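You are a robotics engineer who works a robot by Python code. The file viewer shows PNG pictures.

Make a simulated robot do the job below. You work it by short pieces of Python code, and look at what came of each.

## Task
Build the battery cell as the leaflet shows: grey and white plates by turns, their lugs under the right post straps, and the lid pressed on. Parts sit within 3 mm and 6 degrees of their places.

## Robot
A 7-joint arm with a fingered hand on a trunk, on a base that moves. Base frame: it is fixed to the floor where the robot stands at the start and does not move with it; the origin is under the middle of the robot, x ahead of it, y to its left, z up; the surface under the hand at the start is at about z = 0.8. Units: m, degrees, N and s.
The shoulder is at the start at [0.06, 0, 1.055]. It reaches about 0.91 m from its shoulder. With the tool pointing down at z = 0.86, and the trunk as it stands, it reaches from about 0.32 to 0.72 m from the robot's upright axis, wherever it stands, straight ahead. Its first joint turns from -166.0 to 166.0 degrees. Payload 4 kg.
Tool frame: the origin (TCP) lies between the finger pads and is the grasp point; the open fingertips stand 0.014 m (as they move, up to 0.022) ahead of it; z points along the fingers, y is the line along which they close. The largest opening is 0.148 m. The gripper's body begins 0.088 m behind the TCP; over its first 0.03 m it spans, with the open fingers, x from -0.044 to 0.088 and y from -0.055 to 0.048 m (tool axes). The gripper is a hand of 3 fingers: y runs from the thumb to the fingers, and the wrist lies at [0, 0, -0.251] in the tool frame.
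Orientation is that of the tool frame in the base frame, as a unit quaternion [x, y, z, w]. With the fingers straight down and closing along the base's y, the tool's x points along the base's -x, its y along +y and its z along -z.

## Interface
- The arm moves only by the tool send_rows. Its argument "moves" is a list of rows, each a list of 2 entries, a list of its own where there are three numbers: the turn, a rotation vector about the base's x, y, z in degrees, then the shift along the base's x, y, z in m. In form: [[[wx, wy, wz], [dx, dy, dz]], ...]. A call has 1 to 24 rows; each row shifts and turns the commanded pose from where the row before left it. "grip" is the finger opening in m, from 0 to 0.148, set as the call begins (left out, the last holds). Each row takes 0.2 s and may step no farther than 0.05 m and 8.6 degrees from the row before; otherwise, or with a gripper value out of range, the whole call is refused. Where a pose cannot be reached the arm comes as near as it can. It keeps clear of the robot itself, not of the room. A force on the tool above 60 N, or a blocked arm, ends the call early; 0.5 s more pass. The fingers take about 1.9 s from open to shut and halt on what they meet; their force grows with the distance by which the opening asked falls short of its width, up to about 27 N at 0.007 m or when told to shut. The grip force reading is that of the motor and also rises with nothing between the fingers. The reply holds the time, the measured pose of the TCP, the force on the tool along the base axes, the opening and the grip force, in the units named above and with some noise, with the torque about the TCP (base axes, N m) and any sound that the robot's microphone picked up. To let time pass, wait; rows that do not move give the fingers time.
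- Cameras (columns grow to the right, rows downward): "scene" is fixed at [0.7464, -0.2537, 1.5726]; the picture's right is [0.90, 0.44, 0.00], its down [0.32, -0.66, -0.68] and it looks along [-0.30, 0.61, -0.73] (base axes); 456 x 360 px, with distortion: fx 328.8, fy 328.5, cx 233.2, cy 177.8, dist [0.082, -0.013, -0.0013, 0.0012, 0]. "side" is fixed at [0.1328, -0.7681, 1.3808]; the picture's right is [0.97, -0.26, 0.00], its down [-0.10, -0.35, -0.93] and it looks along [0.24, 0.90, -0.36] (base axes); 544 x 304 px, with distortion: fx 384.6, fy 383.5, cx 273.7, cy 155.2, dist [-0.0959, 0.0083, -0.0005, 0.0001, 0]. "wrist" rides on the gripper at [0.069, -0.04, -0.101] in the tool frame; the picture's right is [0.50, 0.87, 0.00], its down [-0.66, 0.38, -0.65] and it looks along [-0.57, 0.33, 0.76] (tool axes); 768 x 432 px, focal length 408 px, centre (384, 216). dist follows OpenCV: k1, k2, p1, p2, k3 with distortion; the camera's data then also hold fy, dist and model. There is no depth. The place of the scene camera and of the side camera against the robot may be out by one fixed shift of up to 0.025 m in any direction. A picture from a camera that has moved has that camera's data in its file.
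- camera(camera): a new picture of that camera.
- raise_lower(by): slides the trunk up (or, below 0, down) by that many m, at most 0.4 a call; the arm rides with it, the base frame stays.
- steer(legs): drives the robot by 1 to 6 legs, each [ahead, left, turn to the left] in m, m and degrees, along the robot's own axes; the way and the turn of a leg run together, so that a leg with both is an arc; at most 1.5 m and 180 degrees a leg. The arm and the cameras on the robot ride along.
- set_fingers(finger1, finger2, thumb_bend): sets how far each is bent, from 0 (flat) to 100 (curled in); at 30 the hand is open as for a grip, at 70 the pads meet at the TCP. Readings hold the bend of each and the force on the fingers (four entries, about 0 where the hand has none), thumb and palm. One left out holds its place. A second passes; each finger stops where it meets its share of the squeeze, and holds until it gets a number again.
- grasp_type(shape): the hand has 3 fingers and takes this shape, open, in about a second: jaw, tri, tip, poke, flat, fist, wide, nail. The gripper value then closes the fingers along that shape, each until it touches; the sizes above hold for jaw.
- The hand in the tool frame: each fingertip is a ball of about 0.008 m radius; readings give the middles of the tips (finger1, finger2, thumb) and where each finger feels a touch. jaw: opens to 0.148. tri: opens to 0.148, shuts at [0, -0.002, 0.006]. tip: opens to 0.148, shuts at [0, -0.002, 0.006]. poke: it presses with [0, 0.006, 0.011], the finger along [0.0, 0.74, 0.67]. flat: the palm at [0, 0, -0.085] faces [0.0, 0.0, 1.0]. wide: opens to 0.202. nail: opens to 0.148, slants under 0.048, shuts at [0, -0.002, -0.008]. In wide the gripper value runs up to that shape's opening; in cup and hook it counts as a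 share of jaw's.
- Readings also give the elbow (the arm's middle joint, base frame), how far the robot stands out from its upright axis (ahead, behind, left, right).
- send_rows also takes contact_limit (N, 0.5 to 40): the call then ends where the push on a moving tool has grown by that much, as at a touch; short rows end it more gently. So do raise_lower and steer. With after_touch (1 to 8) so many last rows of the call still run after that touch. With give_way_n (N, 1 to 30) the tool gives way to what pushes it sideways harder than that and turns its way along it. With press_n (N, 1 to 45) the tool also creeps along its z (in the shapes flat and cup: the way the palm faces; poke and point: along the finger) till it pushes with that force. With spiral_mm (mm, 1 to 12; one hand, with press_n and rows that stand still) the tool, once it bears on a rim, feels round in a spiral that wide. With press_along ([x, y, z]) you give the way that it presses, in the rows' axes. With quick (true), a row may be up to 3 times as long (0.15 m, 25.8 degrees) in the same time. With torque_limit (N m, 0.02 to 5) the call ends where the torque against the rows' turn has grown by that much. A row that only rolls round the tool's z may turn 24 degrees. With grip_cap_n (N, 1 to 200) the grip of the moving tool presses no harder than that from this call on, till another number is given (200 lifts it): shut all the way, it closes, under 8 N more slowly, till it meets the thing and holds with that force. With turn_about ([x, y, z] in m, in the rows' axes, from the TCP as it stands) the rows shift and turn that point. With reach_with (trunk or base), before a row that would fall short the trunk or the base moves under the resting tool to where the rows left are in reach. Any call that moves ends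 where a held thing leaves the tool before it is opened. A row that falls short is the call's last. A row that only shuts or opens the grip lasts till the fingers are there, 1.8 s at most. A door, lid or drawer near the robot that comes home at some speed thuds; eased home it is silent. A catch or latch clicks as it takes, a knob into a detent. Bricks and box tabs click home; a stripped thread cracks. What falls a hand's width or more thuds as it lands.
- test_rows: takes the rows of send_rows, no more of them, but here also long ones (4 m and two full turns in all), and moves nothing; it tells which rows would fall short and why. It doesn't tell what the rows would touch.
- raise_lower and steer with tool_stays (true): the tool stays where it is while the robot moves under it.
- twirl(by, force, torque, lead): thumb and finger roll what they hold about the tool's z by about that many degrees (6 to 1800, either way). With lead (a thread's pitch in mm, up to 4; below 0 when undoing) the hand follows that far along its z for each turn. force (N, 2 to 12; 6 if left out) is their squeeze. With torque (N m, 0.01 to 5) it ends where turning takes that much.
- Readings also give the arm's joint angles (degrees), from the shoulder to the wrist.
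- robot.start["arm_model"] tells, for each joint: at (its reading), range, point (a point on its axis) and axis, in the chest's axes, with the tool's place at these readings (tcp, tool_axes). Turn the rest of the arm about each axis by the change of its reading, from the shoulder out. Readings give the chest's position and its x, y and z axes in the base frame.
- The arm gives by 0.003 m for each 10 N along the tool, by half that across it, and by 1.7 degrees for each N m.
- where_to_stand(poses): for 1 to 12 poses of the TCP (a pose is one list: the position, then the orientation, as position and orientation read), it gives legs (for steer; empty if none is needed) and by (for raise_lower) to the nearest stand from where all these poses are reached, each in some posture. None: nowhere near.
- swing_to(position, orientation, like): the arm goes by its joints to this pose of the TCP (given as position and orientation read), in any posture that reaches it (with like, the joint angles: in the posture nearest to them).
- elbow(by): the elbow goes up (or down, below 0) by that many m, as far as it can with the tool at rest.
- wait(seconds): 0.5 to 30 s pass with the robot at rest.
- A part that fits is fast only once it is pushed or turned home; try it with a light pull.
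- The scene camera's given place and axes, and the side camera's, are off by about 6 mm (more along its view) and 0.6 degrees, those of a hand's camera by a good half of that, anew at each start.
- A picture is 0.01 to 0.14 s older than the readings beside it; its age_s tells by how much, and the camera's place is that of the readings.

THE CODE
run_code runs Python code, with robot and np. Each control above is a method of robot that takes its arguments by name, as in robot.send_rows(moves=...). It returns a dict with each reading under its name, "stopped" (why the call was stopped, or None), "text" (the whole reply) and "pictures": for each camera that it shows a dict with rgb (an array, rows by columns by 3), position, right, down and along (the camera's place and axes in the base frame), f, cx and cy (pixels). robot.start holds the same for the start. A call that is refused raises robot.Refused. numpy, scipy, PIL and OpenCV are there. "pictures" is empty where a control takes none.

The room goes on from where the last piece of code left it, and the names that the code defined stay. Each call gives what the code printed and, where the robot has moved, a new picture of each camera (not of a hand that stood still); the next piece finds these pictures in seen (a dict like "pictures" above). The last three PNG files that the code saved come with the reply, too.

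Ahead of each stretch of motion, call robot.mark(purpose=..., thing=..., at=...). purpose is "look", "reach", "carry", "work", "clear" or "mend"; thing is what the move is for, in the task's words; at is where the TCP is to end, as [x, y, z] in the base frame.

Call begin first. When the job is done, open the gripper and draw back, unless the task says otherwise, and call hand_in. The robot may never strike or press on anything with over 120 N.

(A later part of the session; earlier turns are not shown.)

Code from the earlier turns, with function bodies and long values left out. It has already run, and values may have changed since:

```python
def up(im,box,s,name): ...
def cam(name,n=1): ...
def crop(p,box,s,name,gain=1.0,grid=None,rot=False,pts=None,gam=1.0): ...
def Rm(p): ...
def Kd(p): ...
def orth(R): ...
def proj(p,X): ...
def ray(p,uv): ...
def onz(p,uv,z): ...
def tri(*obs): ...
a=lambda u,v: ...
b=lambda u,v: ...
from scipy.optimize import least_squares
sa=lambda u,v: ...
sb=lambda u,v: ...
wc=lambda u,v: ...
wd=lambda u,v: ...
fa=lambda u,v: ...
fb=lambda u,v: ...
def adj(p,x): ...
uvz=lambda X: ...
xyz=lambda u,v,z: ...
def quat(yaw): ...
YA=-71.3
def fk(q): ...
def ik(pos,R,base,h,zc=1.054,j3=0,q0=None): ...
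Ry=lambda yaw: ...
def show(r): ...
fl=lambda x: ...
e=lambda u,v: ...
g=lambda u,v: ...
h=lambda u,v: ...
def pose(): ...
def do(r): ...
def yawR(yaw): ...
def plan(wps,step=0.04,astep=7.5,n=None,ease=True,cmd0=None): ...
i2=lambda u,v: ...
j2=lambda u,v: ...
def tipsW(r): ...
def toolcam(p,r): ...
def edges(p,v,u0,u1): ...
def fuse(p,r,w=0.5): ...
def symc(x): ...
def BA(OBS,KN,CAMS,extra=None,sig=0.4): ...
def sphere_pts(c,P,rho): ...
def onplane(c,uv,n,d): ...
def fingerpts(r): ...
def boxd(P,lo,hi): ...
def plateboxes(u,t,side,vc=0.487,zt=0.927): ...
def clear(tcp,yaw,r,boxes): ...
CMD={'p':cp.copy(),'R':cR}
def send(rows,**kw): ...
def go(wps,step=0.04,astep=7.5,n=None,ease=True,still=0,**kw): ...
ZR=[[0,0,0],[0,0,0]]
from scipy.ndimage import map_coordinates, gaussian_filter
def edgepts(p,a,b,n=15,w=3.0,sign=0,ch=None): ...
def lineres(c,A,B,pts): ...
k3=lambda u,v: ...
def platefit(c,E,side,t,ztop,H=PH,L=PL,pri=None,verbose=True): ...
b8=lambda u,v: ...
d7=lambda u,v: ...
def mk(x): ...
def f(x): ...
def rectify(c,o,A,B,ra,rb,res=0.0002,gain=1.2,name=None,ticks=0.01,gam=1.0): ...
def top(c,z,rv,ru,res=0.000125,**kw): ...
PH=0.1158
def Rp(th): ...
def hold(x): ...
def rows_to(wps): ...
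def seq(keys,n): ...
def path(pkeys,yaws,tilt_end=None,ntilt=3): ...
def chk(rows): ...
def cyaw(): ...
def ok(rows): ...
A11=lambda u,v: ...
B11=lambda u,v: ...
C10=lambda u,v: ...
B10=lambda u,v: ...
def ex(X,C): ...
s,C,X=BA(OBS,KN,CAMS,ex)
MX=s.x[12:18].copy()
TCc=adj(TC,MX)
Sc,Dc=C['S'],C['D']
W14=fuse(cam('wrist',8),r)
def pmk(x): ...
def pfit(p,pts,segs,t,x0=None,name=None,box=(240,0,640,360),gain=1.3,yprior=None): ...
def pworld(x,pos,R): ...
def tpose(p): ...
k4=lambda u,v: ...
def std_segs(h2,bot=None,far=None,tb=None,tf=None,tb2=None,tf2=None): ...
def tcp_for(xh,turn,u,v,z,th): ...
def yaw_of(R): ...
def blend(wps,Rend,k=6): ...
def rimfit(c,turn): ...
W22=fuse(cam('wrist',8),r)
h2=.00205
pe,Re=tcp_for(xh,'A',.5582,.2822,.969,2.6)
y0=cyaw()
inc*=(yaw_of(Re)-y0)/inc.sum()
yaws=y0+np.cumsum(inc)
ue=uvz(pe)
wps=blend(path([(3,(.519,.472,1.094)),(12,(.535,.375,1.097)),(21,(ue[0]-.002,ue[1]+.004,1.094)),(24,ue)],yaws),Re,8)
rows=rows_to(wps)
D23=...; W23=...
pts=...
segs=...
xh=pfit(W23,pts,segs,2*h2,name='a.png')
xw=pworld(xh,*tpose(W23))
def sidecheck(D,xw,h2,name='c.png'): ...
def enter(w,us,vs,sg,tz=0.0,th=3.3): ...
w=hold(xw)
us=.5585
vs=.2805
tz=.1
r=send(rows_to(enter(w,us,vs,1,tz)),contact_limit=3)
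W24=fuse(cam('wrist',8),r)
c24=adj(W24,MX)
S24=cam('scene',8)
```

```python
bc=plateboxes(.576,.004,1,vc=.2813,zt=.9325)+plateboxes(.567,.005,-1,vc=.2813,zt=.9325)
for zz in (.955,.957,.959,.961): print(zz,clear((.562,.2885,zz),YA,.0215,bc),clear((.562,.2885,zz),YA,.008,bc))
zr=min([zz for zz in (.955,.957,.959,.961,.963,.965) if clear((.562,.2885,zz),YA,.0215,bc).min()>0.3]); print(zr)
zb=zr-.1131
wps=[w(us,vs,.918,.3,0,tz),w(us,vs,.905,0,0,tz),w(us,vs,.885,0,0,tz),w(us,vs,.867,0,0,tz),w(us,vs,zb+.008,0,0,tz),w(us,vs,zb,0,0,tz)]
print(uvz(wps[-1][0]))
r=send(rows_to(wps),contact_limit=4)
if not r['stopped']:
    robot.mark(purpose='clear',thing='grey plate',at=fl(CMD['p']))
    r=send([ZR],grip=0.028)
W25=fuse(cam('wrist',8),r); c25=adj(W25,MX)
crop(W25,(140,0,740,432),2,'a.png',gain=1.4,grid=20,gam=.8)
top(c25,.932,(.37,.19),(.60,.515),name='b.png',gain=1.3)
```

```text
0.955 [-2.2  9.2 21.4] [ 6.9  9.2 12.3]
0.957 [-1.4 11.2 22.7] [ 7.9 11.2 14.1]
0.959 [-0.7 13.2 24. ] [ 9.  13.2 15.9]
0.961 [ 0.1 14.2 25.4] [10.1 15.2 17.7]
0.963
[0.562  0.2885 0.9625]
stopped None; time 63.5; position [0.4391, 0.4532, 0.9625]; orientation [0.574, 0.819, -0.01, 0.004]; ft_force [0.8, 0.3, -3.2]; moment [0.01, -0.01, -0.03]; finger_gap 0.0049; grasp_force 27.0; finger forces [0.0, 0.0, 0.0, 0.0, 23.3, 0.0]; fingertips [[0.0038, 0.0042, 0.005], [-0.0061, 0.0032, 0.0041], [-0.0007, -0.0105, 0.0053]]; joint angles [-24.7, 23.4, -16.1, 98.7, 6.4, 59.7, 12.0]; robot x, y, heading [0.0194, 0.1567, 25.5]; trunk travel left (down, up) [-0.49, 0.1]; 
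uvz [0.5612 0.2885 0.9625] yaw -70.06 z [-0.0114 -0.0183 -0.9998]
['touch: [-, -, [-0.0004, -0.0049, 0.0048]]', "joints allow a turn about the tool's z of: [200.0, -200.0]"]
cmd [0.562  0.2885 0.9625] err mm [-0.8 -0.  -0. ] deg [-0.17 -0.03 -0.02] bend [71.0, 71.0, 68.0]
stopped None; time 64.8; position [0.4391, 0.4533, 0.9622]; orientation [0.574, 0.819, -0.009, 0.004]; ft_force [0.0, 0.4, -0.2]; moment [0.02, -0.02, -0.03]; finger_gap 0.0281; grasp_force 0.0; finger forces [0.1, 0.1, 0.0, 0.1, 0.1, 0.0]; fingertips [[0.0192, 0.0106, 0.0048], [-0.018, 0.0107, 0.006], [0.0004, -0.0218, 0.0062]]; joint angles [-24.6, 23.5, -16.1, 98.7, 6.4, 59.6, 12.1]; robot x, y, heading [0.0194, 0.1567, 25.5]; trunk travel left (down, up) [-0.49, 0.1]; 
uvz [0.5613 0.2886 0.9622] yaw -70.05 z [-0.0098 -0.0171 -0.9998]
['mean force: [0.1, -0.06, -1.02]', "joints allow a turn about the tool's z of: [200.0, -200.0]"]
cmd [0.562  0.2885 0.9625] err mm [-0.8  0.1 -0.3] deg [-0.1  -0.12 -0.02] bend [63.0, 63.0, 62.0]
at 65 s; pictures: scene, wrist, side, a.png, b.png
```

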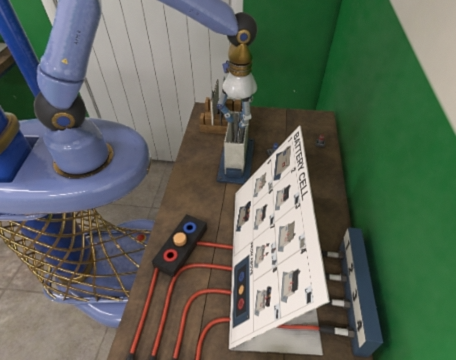

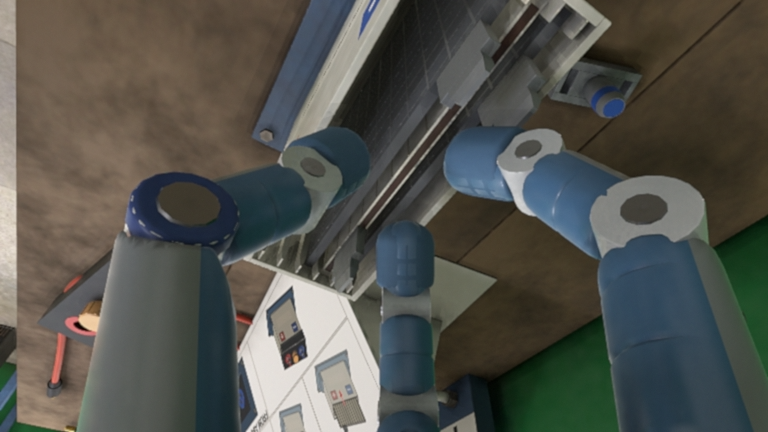

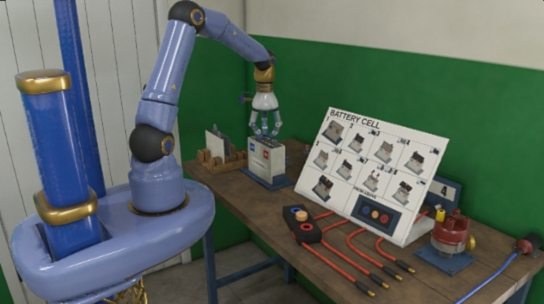

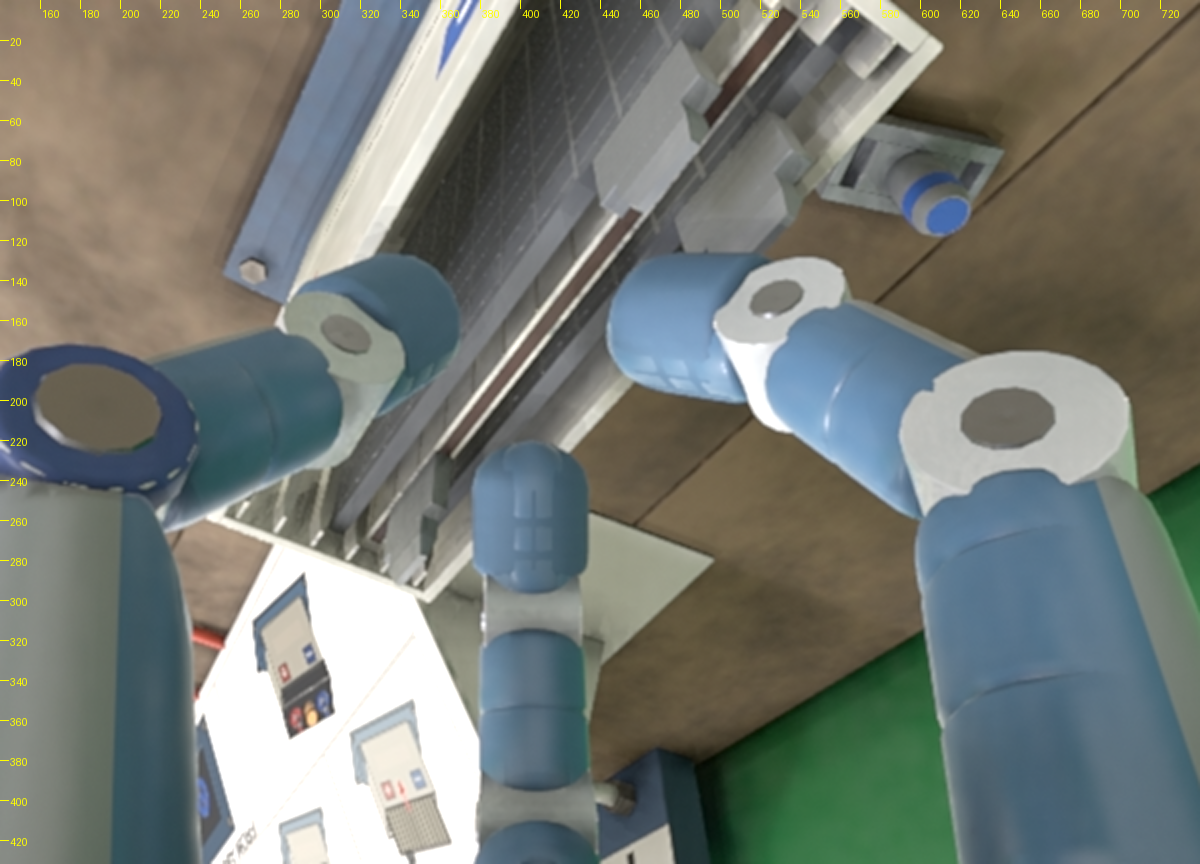

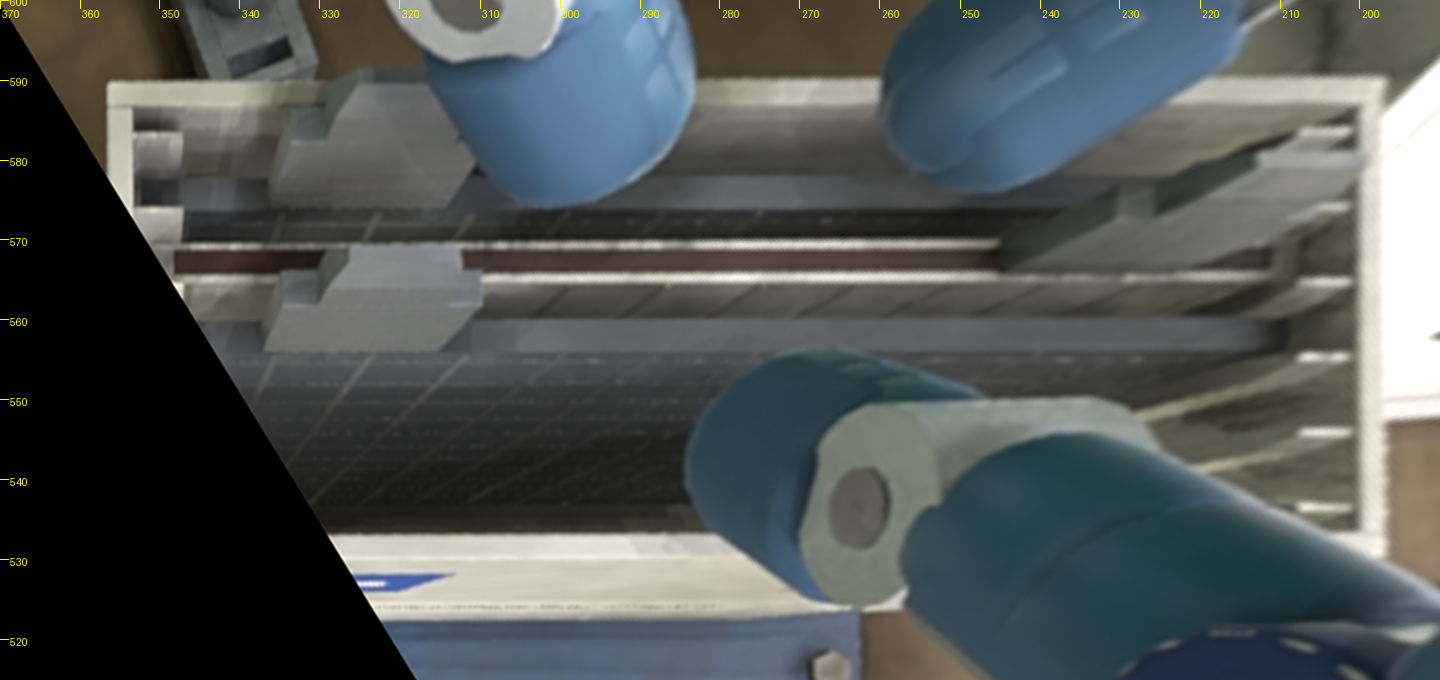

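```python
robot.mark(purpose='reach',thing='white plate',at=fl(xyz(.4612,.4795,.9238)))
wps=path([(2,(.561,.289,.988)),(4,(.54,.335,.996)),(7,(.48,.445,.992)),(9,(.4625,.477,.978)),(11,(.4612,.4795,.952))],np.r_[np.linspace(cyaw(),-71.0,4)[1:],np.full(8,-71.0)],ntilt=3)
rows=rows_to(wps)
if ok(rows):
    r=send(rows)
    W26=fuse(cam('wrist',8),r); c26=adj(W26,MX)
    top(c26,.9265,(.57,.40),(.51,.43),name='b.png',gain=1.3)
```

```text
0.048 0.49 11 every row is in reach
stopped None; time 67.4; position [0.2819, 0.6015, 0.9519]; orientation [0.583, 0.813, -0.001, -0.001]; ft_force [-0.5, 0.1, -0.9]; moment [0.0, -0.02, 0.0]; finger_gap 0.0282; grasp_force 0.1; finger forces [0.1, 0.1, 0.0, 0.0, 0.0, 0.0]; fingertips [[0.0192, 0.0106, 0.0048], [-0.017, 0.0112, 0.0054], [0.0004, -0.0218, 0.0062]]; joint angles [-46.8, 25.4, -10.8, 97.0, 5.5, 58.1, 40.6]; robot x, y, heading [0.0194, 0.1567, 25.5]; trunk travel left (down, up) [-0.49, 0.1]; 
uvz [0.4599 0.4794 0.9519] yaw -71.29 z [-0.0028  0.0005 -1.    ]
["joints allow a turn about the tool's z of: [170.0, -260.0]"]
cmd [0.4612 0.4795 0.952 ] err mm [-1.3 -0.1 -0.1] deg [ 0.03  0.16 -0.29] bend [63.0, 63.0, 62.0]
at 67 s; pictures: scene, wrist, side, b.png
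```

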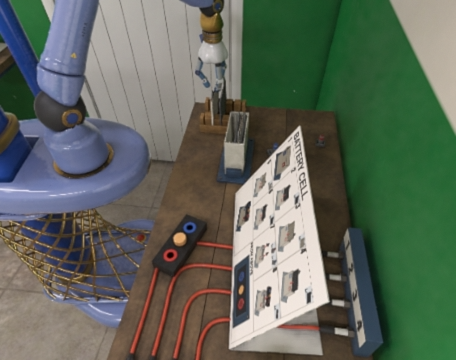

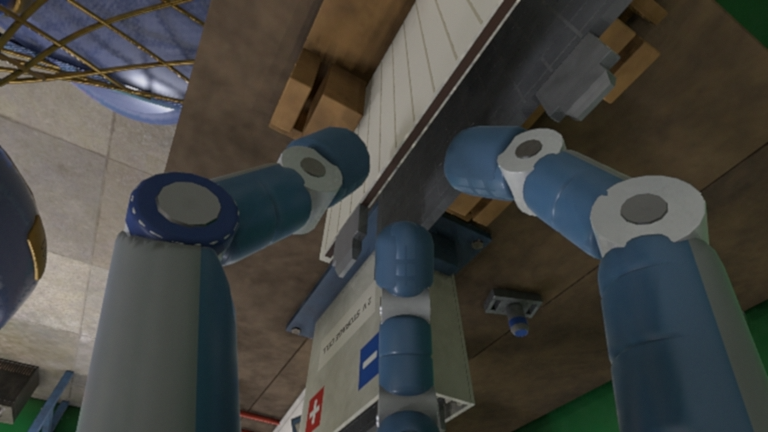

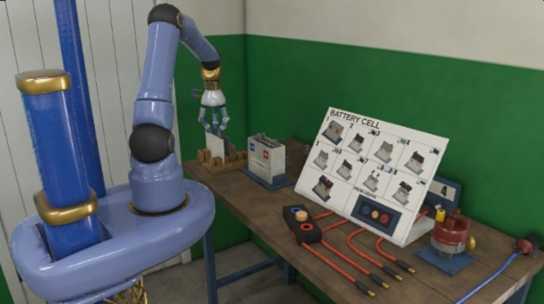

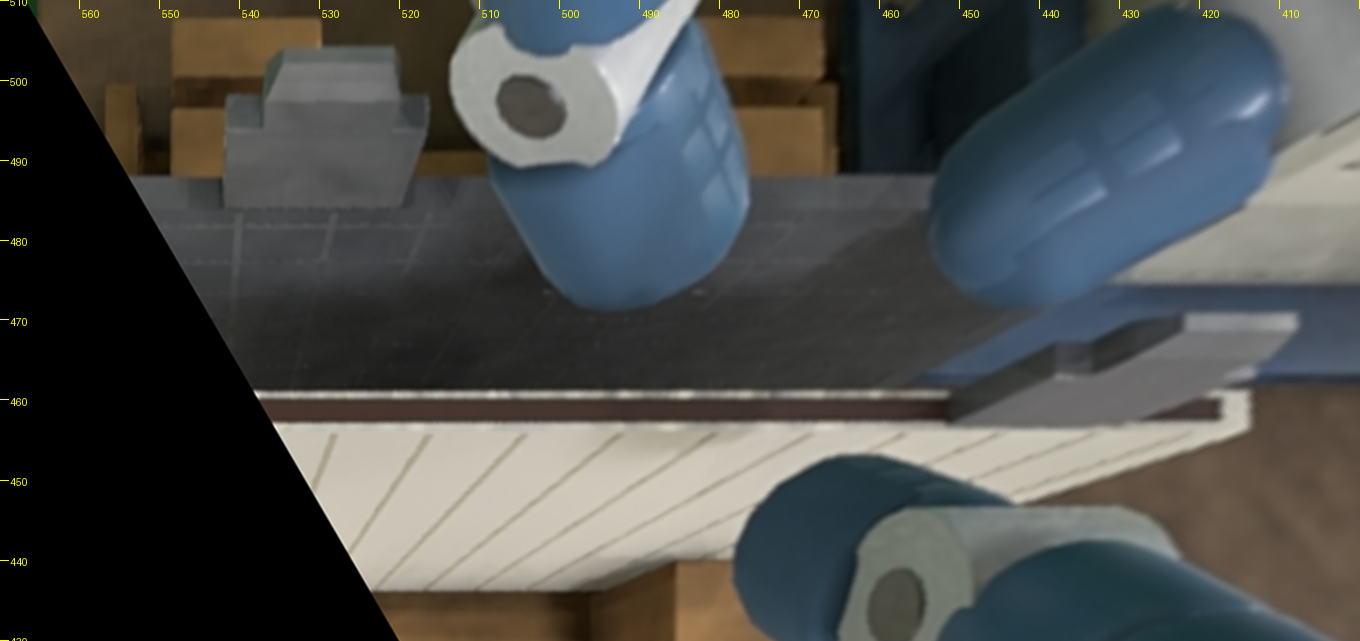

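```python
R_=yawR(-71.0)
r=send(rows_to([(xyz(.4618,.4795,.943),R_),(xyz(.4620,.4795,.934),R_),(xyz(.4620,.4795,.928),R_),(xyz(.4620,.4795,.9235),R_)]),contact_limit=3)
if not r['stopped']:
    r=send([ZR],grip=0.0)
    W27=fuse(cam('wrist',6),r); crop(W27,(240,0,640,360),3,'b.png',gain=1.2,grid=20)
    if 0.003<r['finger_gap']<0.008:
        robot.mark(purpose='carry',thing='white plate',at=fl(xyz(.5525,.274,.957)))
        dz=([0] if r['grasp_force']<24 else [])+[0.003,0.010,0.018,0.028,0.036,0.034,0.023,0.009]
        r=send([[[0,0,0],[0,0,d]] for d in dz])
        W28=fuse(cam('wrist',8),r); crop(W28,(240,0,640,360),3,'a.png',gain=1.2,grid=20)
```

```text
stopped None; time 68.9; position [0.2835, 0.6025, 0.9238]; orientation [0.583, 0.813, 0.0, -0.001]; ft_force [-1.3, 0.1, -0.6]; moment [-0.02, -0.02, 0.02]; finger_gap 0.0282; grasp_force 0.0; finger forces [0.1, 0.1, 0.0, 0.0, 0.0, 0.0]; fingertips [[0.0192, 0.0106, 0.0048], [-0.017, 0.0112, 0.0054], [0.0004, -0.0218, 0.0062]]; joint angles [-46.3, 27.8, -10.3, 98.8, 6.1, 53.9, 40.1]; robot x, y, heading [0.0194, 0.1567, 25.5]; trunk travel left (down, up) [-0.49, 0.1]; 
uvz [0.4617 0.4798 0.9238] yaw -71.29 z [-0.0012  0.0016 -1.    ]
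["joints allow a turn about the tool's z of: [170.0, -260.0]"]
cmd [0.462  0.4795 0.9235] err mm [-0.3  0.3  0.3] deg [ 0.09  0.07 -0.29] bend [63.0, 63.0, 62.0]
stopped None; time 70.2; position [0.2833, 0.6026, 0.9239]; orientation [0.583, 0.813, 0.001, -0.001]; ft_force [0.2, 1.0, -0.3]; moment [0.02, -0.03, -0.01]; finger_gap 0.0052; grasp_force 23.6; finger forces [2.5, 0.8, 0.1, 0.0, 2.7, 0.0]; fingertips [[0.0053, 0.0052, 0.0055], [-0.0096, 0.0047, 0.006], [0.0005, -0.0125, 0.0057]]; joint angles [-46.3, 27.8, -10.3, 98.8, 6.1, 53.9, 40.1]; robot x, y, heading [0.0194, 0.1567, 25.5]; trunk travel left (down, up) [-0.49, 0.1]; 
uvz [0.4615 0.48   0.9239] yaw -71.29 z [ 0.0005  0.0028 -1.    ]
['mean force: [-0.06, 0.08, 0.18]', 'touch: [[0.0046, -0.0006, 0.0062], [-0.0062, 0.0017, 0.0057], [0.0, -0.0073, 0.0066]]', "joints allow a turn about the tool's z of: [170.0, -260.0]"]
cmd [0.462  0.4795 0.9235] err mm [-0.5  0.5  0.4] deg [ 0.16 -0.03 -0.29] bend [70.0, 69.0, 68.0]
stopped None; time 72.5; position [0.2833, 0.6026, 1.0858]; orientation [0.583, 0.813, 0.001, -0.001]; ft_force [1.0, -0.1, -3.4]; moment [0.01, -0.01, -0.01]; finger_gap 0.0059; grasp_force 27.1; finger forces [0.1, 0.0, 0.0, 0.2, 24.4, 0.0]; fingertips [[0.0033, 0.0036, 0.0039], [-0.0061, 0.0042, 0.0031], [-0.0002, -0.0105, 0.0046]]; joint angles [-46.2, 19.7, -10.5, 81.1, 3.7, 79.5, 42.1]; robot x, y, heading [0.0194, 0.1567, 25.5]; trunk travel left (down, up) [-0.49, 0.1]; 
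uvz [0.4615 0.48   1.0858] yaw -71.29 z [ 0.0005  0.0028 -1.    ]
['touch: [-, -, [-0.0005, -0.0062, 0.0054]]', "joints allow a turn about the tool's z of: [140.0, -230.0]"]
cmd [0.462  0.4795 1.0845] err mm [-0.5  0.5  1.3] deg [ 0.16 -0.03 -0.29] bend [71.0, 71.0, 68.0]
at 73 s; pictures: scene, wrist, side, b.png, a.png
```

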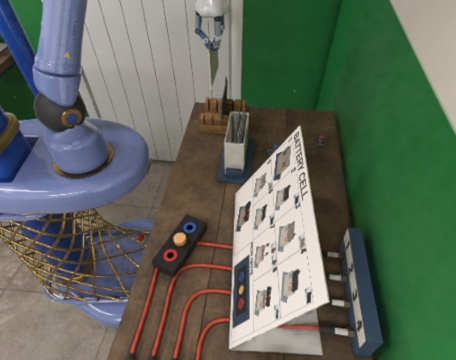

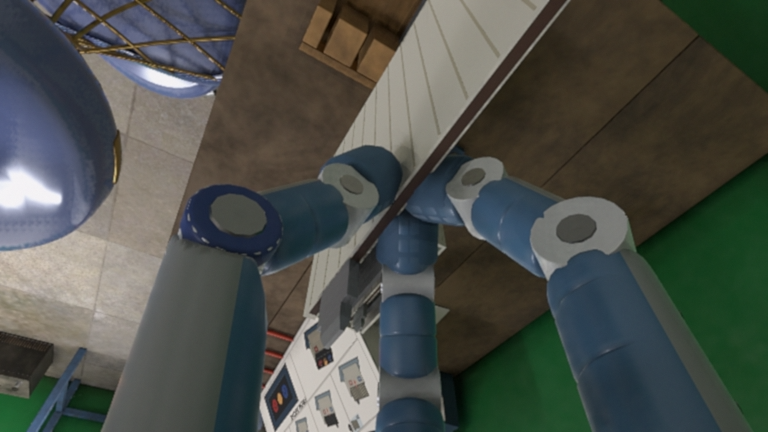

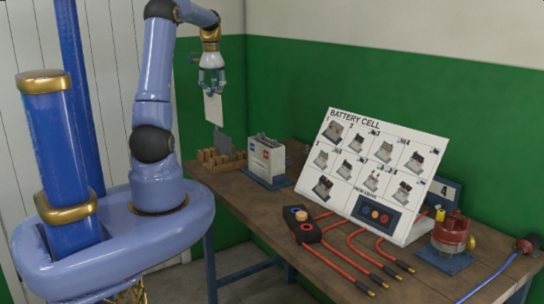

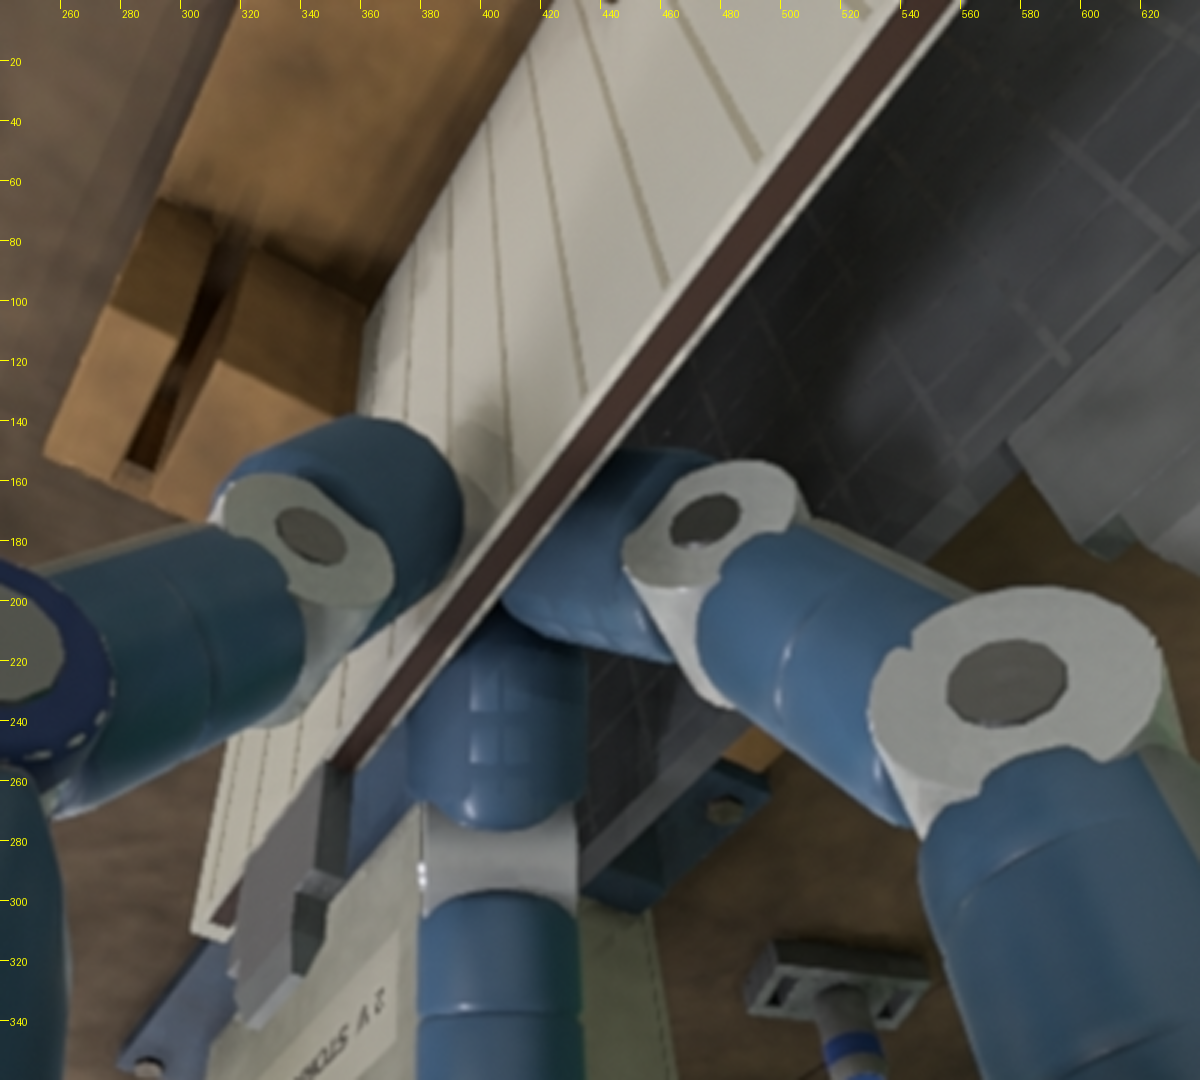

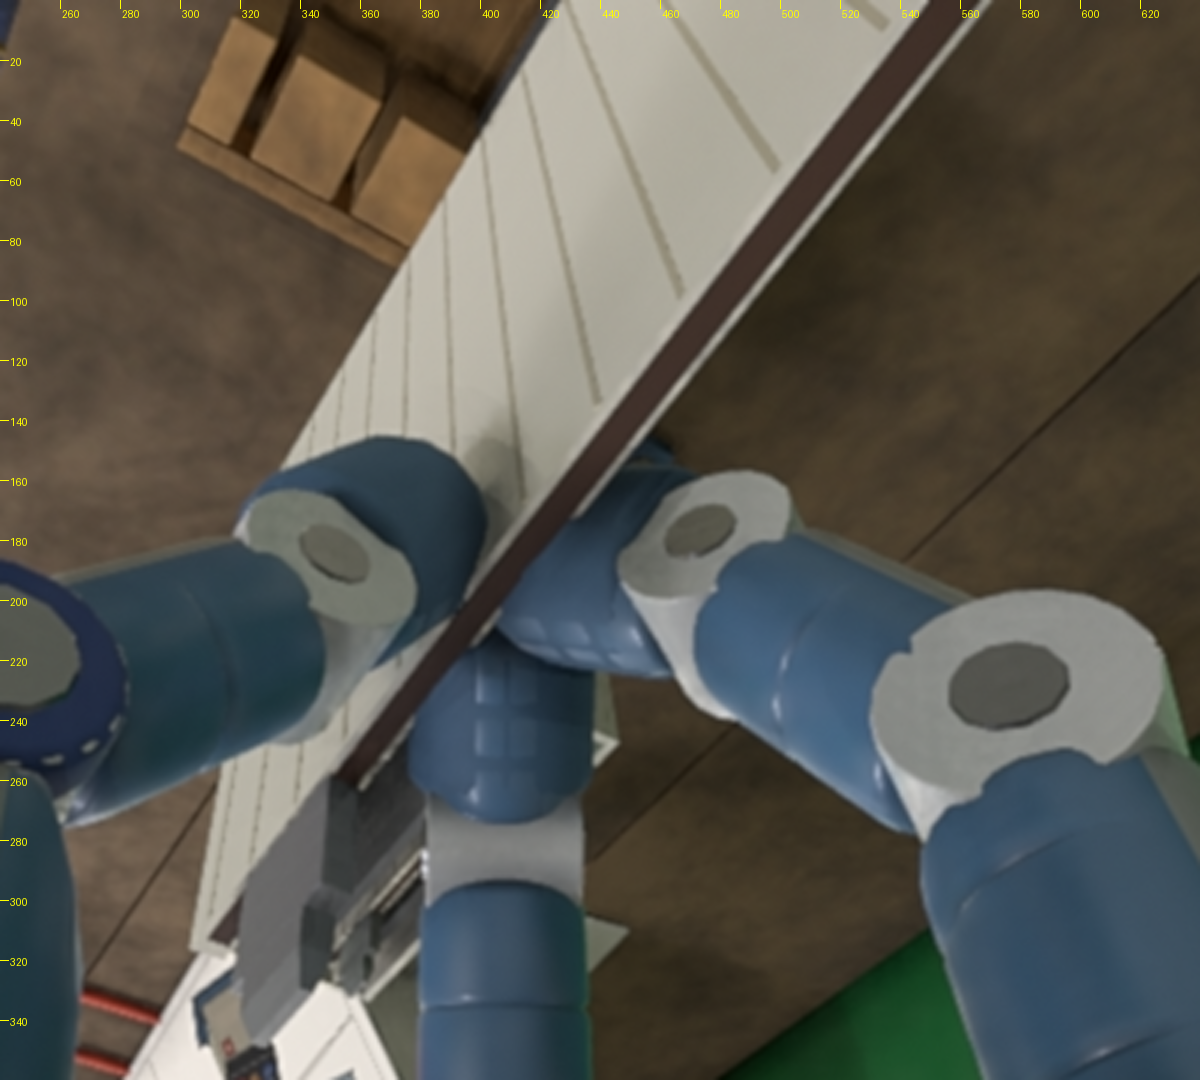

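```python
x14=np.array([-0.0096,-0.0037,-0.0011,-1.2499,0.3856,-0.2952])
def faceview(p,x,h2,name,gain=1.3):
    P=pmk(x); o=P(h2,0,0); c=dict(TCc); c['f32']=p['f32']
    return rectify(c,o,P(h2,1,0)-o,P(h2,0,1)-o,(-.08,.08),(.03,-.125),res=.00016,name=name,gain=gain)
im,aa,bb=faceview(W14,x14,.0025,'a.png')
h2=.0025
pts=[((h2,.072,0),k4(191,947)),((0,.068,0),k4(217,940)),((.002,.0341,0),k4(331,773)),((.002,.0341,.0163),k4(319,884))]
segs=std_segs(h2,bot=(k4(558,8),k4(287,452)),far=(k4(218,785),k4(194,935)),tf=(k4(985,8),k4(660,420)))
segs+=[((.0015,-.07,0),(.0015,.07,0),k4(922,8),k4(590,440))]
xh=pfit(W28,pts,segs,2*h2,name='b.png')
faceview(W28,xh,.0025,'c.png');
```

```text
in hand [ 0.0051 -0.0029 -0.0022  1.8608  0.3528 -0.8516] +- [0.001  0.0004 0.0009 0.2863 0.1122 0.1005] rms 0.35
 pts [[-0.6, 0.7], [0.9, -0.5], [-0.6, -0.1], [0.3, 0.2]]
 edges [[0.1, -0.2], [0.0, -0.1], [0.2, -0.1], [0.0, -0.1]]
at 73 s; pictures: a.png, b.png, c.png
```

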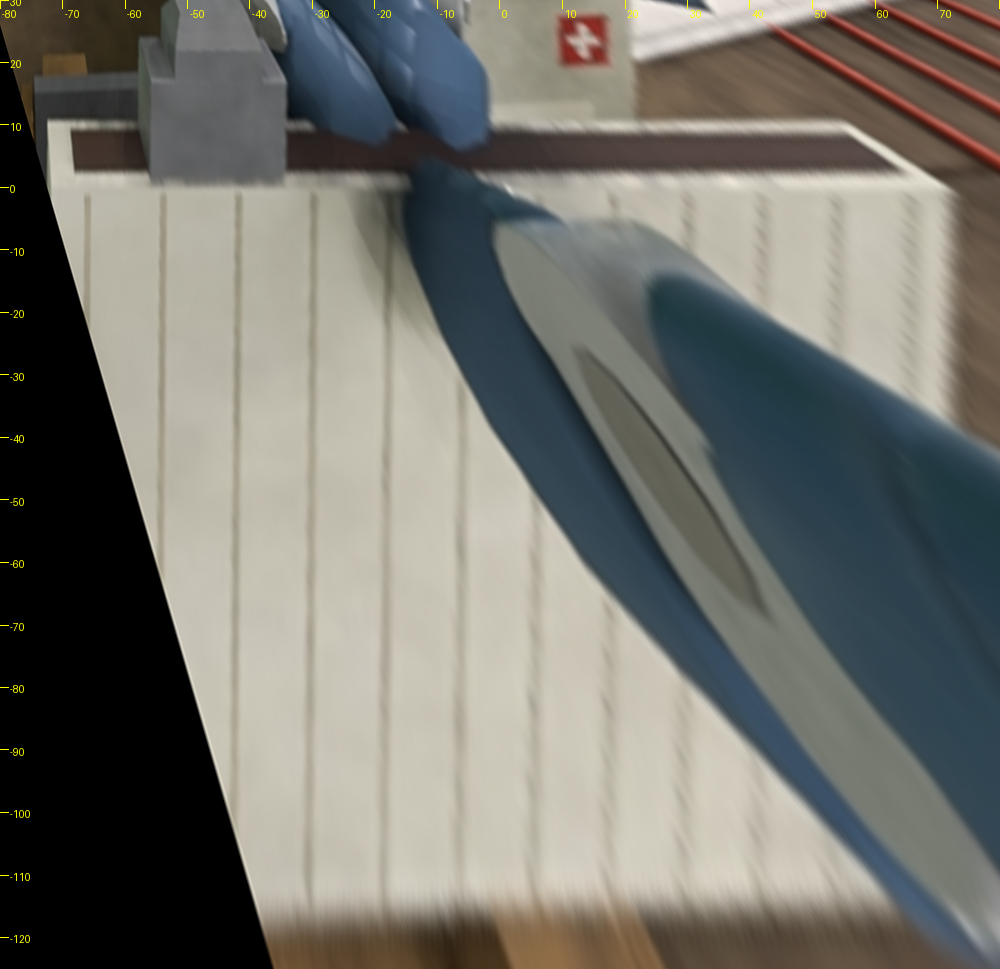

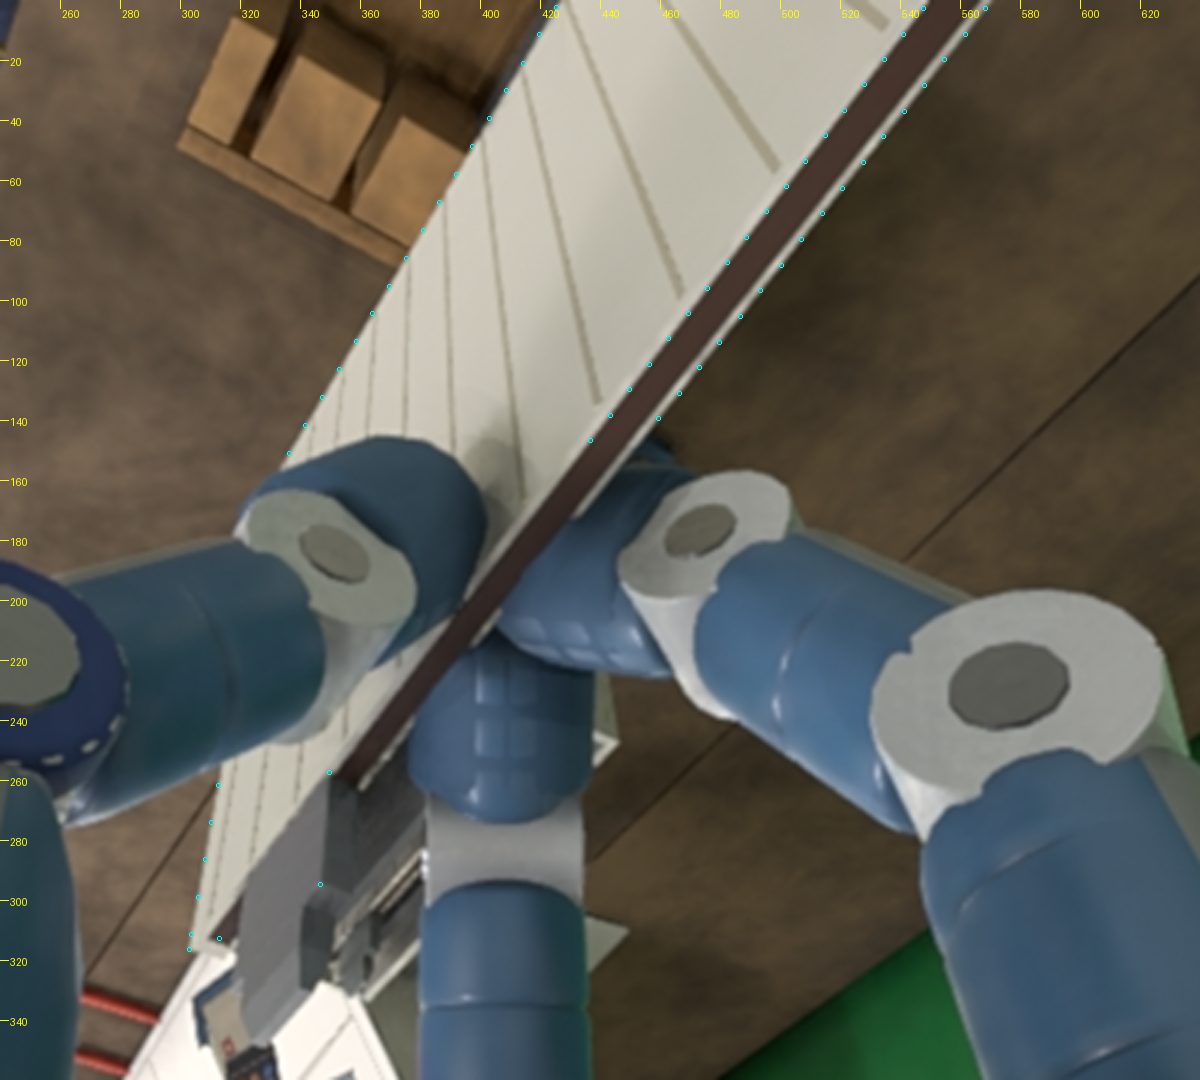

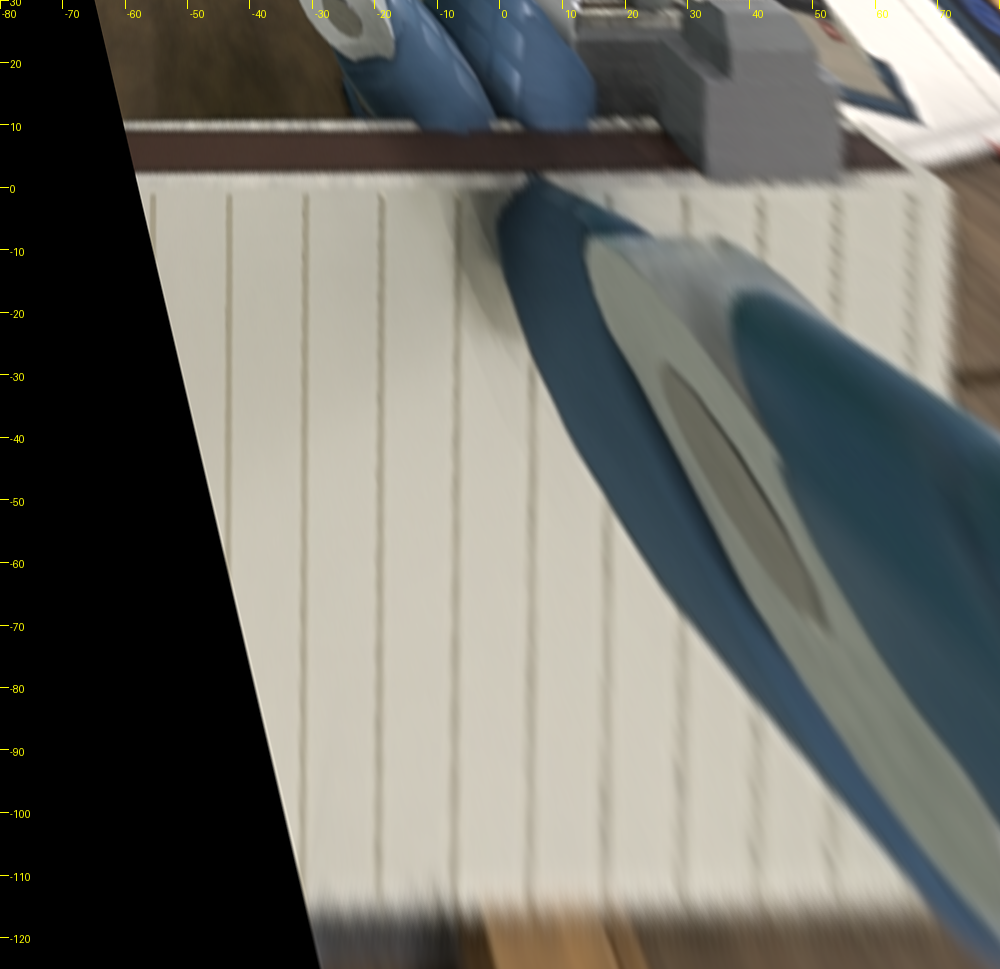

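```python
def ridgepts(p,a,b,n=12,w=5,sign=-1):
    im=p['f32'].mean(2); a=np.array(a,float); b=np.array(b,float); t=(b-a)/np.linalg.norm(b-a); nn=np.array([-t[1],t[0]]); ss=np.arange(-w,w+.01,.25); out=[]
    for f in np.linspace(0,1,n):
        c=a+f*(b-a); prof=0
        for dt in (-2,-1,0,1,2):
            Q=c+dt*t+ss[:,None]*nn; prof=prof+map_coordinates(im,[Q[:,1]-.5,Q[:,0]-.5],order=3,mode='nearest',prefilter=False)
        prof=sign*(prof-np.polyval(np.polyfit(ss,prof,1),ss)); i=np.argmax(prof)
        if i<3 or i>len(ss)-4: continue
        wt=np.maximum(prof-0.5*prof[i],0)*(abs(ss-ss[i])<2.5); out.append(c+nn*(wt@ss/wt.sum()))
    return np.array(out)
def ribs(p,x,h2,bs,db=0,sign=-1,w=5):
    P=pmk(x); o=[]
    for b_ in bs:
        zs=np.linspace(-.004,-.108,60); q=proj(TCc,[P(h2,b_+db,z_) for z_ in zs]); q=q[(q[:,1]>5)&((q[:,1]<135)|(q[:,0]>412))]
        o.append(((h2,b_,0),(h2,b_,-PH),ridgepts(p,q[0],q[-1],sign=sign,w=w)))
    return o
def pfit(p,pts,segs,t,x0=None,name=None,box=(240,0,640,360),gain=1.3,extra=[]):
    E=[(A,B,edgepts(p,a_,b_,n=max(5,int(np.linalg.norm(np.subtract(a_,b_))/10)),w=2.5)) for A,B,a_,b_ in segs]+list(extra)
    def f(x):
        P=pmk(x); r=[]
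        for A,B,Q in E: r+=list(lineres(TCc,P(*A),P(*B),Q)/0.25/np.sqrt(len(Q)/3))
        for A,uv in pts: r+=list((proj(TCc,P(*A))[0]-uv)/.6)
        return np.array(r+[x[3]/5,x[4]/5,x[5]/5])
    s=least_squares(f,np.array([0,-.003,-.002,0,0,0]) if x0 is None else x0,x_scale=[.001]*3+[1]*3,loss='soft_l1')
    sd=np.sqrt(np.diag(np.linalg.inv(s.jac.T@s.jac))); P=pmk(s.x)
    print('in hand',s.x,'+-',sd,'rms',np.sqrt(np.mean(s.fun**2)).round(2))
    print(' pts',[np.round(proj(TCc,P(*A))[0]-uv,1).tolist() for A,uv in pts]); print(' edges',[np.round(lineres(TCc,P(*A),P(*B),Q)[[0,-1]],1).tolist() for A,B,Q in E])
    if name: crop(p,box,3,name,gain=gain,grid=20,pts=np.vstack([Q for A,B,Q in E]+[proj(TCc,[P(*A) for A,uv in pts])]))
    return s.x
RB=ribs(W28,xh,h2,(-.042,-.030,-.018,-.006),db=-.0013)
xh=pfit(W28,pts,segs,2*h2,x0=xh,extra=RB)
xw=pworld(xh,*tpose(W28))
pe,Re=tcp_for(xh,'A',.5495,.2795,.969,-2.8); print(uvz(pe),yaw_of(Re))
ue=uvz(pe); n=10
wps=blend(path([(2,(.467,.465,1.092)),(5,(.51,.365,1.094)),(8,(ue[0]-.003,ue[1]+.008,1.091)),(10,ue)],np.linspace(cyaw(),yaw_of(Re),n+1)[1:]),Re,6)
rows=rows_to(wps)
if ok(rows):
    r=send(rows)
    W29=fuse(cam('wrist',8),r); c29=adj(W29,MX); D29=cam('side',8)
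    crop(W29,(240,0,640,360),3,'a.png',gain=1.3,grid=20,pts=[uv for A,uv in pts])
    top(c29,.9386,(.32,.19),(.57,.52),name='b.png')
    rimfit(c29,'A')
```

```text
in hand [ 0.0067 -0.0035 -0.0036  1.7219  0.5303 -0.7782] +- [0.0001 0.0001 0.0002 0.0694 0.0405 0.0496] rms 0.33
 pts [[-0.7, 0.8], [0.9, -0.4], [-0.3, -0.7], [0.5, 0.3]]
 edges [[-0.0, -0.1], [-0.1, 0.0], [0.4, 0.1], [-0.1, -0.2], [0.0, 0.0], [0.1, 0.1], [0.1, -0.0], [-0.2, -0.1]]
top [0.4596 0.4868 1.0894] rot [-1.55 -0.56 -0.7 ] bottom corners [0.4598 0.4117 0.9756] [0.4616 0.5556 0.9717]
[0.5531 0.2784 1.0811] -70.54022154251501
0.0425 0.21 10 every row is in reach
stopped None; time 74.8; position [0.4365, 0.4407, 1.0815]; orientation [0.578, 0.816, -0.009, 0.004]; ft_force [-0.9, -0.1, -2.9]; moment [0.0, 0.02, -0.02]; finger_gap 0.0059; grasp_force 27.0; finger forces [0.1, 0.0, 0.0, 0.0, 24.3, 0.0]; fingertips [[0.0033, 0.0036, 0.0039], [-0.0061, 0.0042, 0.0031], [-0.0002, -0.0105, 0.0046]]; joint angles [-25.3, 16.0, -18.0, 87.7, 4.2, 77.9, 13.0]; robot x, y, heading [0.0194, 0.1567, 25.5]; trunk travel left (down, up) [-0.49, 0.1]; 
uvz [0.5548 0.2775 1.0815] yaw -70.63 z [-0.0099 -0.017  -0.9998]
['touch: [-, -, [0.0014, -0.0069, 0.0047]]', "joints allow a turn about the tool's z of: [200.0, -190.0]"]
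cmd [0.5531 0.2784 1.0811] err mm [ 1.7 -0.9  0.4] deg [ 0.1   0.02 -0.09] bend [71.0, 71.0, 68.0]
long centre u 0.5585 yaw -0.74 sd 0.00058 11
longin centre u 0.5588 yaw 0.09 sd 2e-05 12
end [0.2804 0.2804]
at 75 s; pictures: scene, wrist, side, a.png, b.png
```

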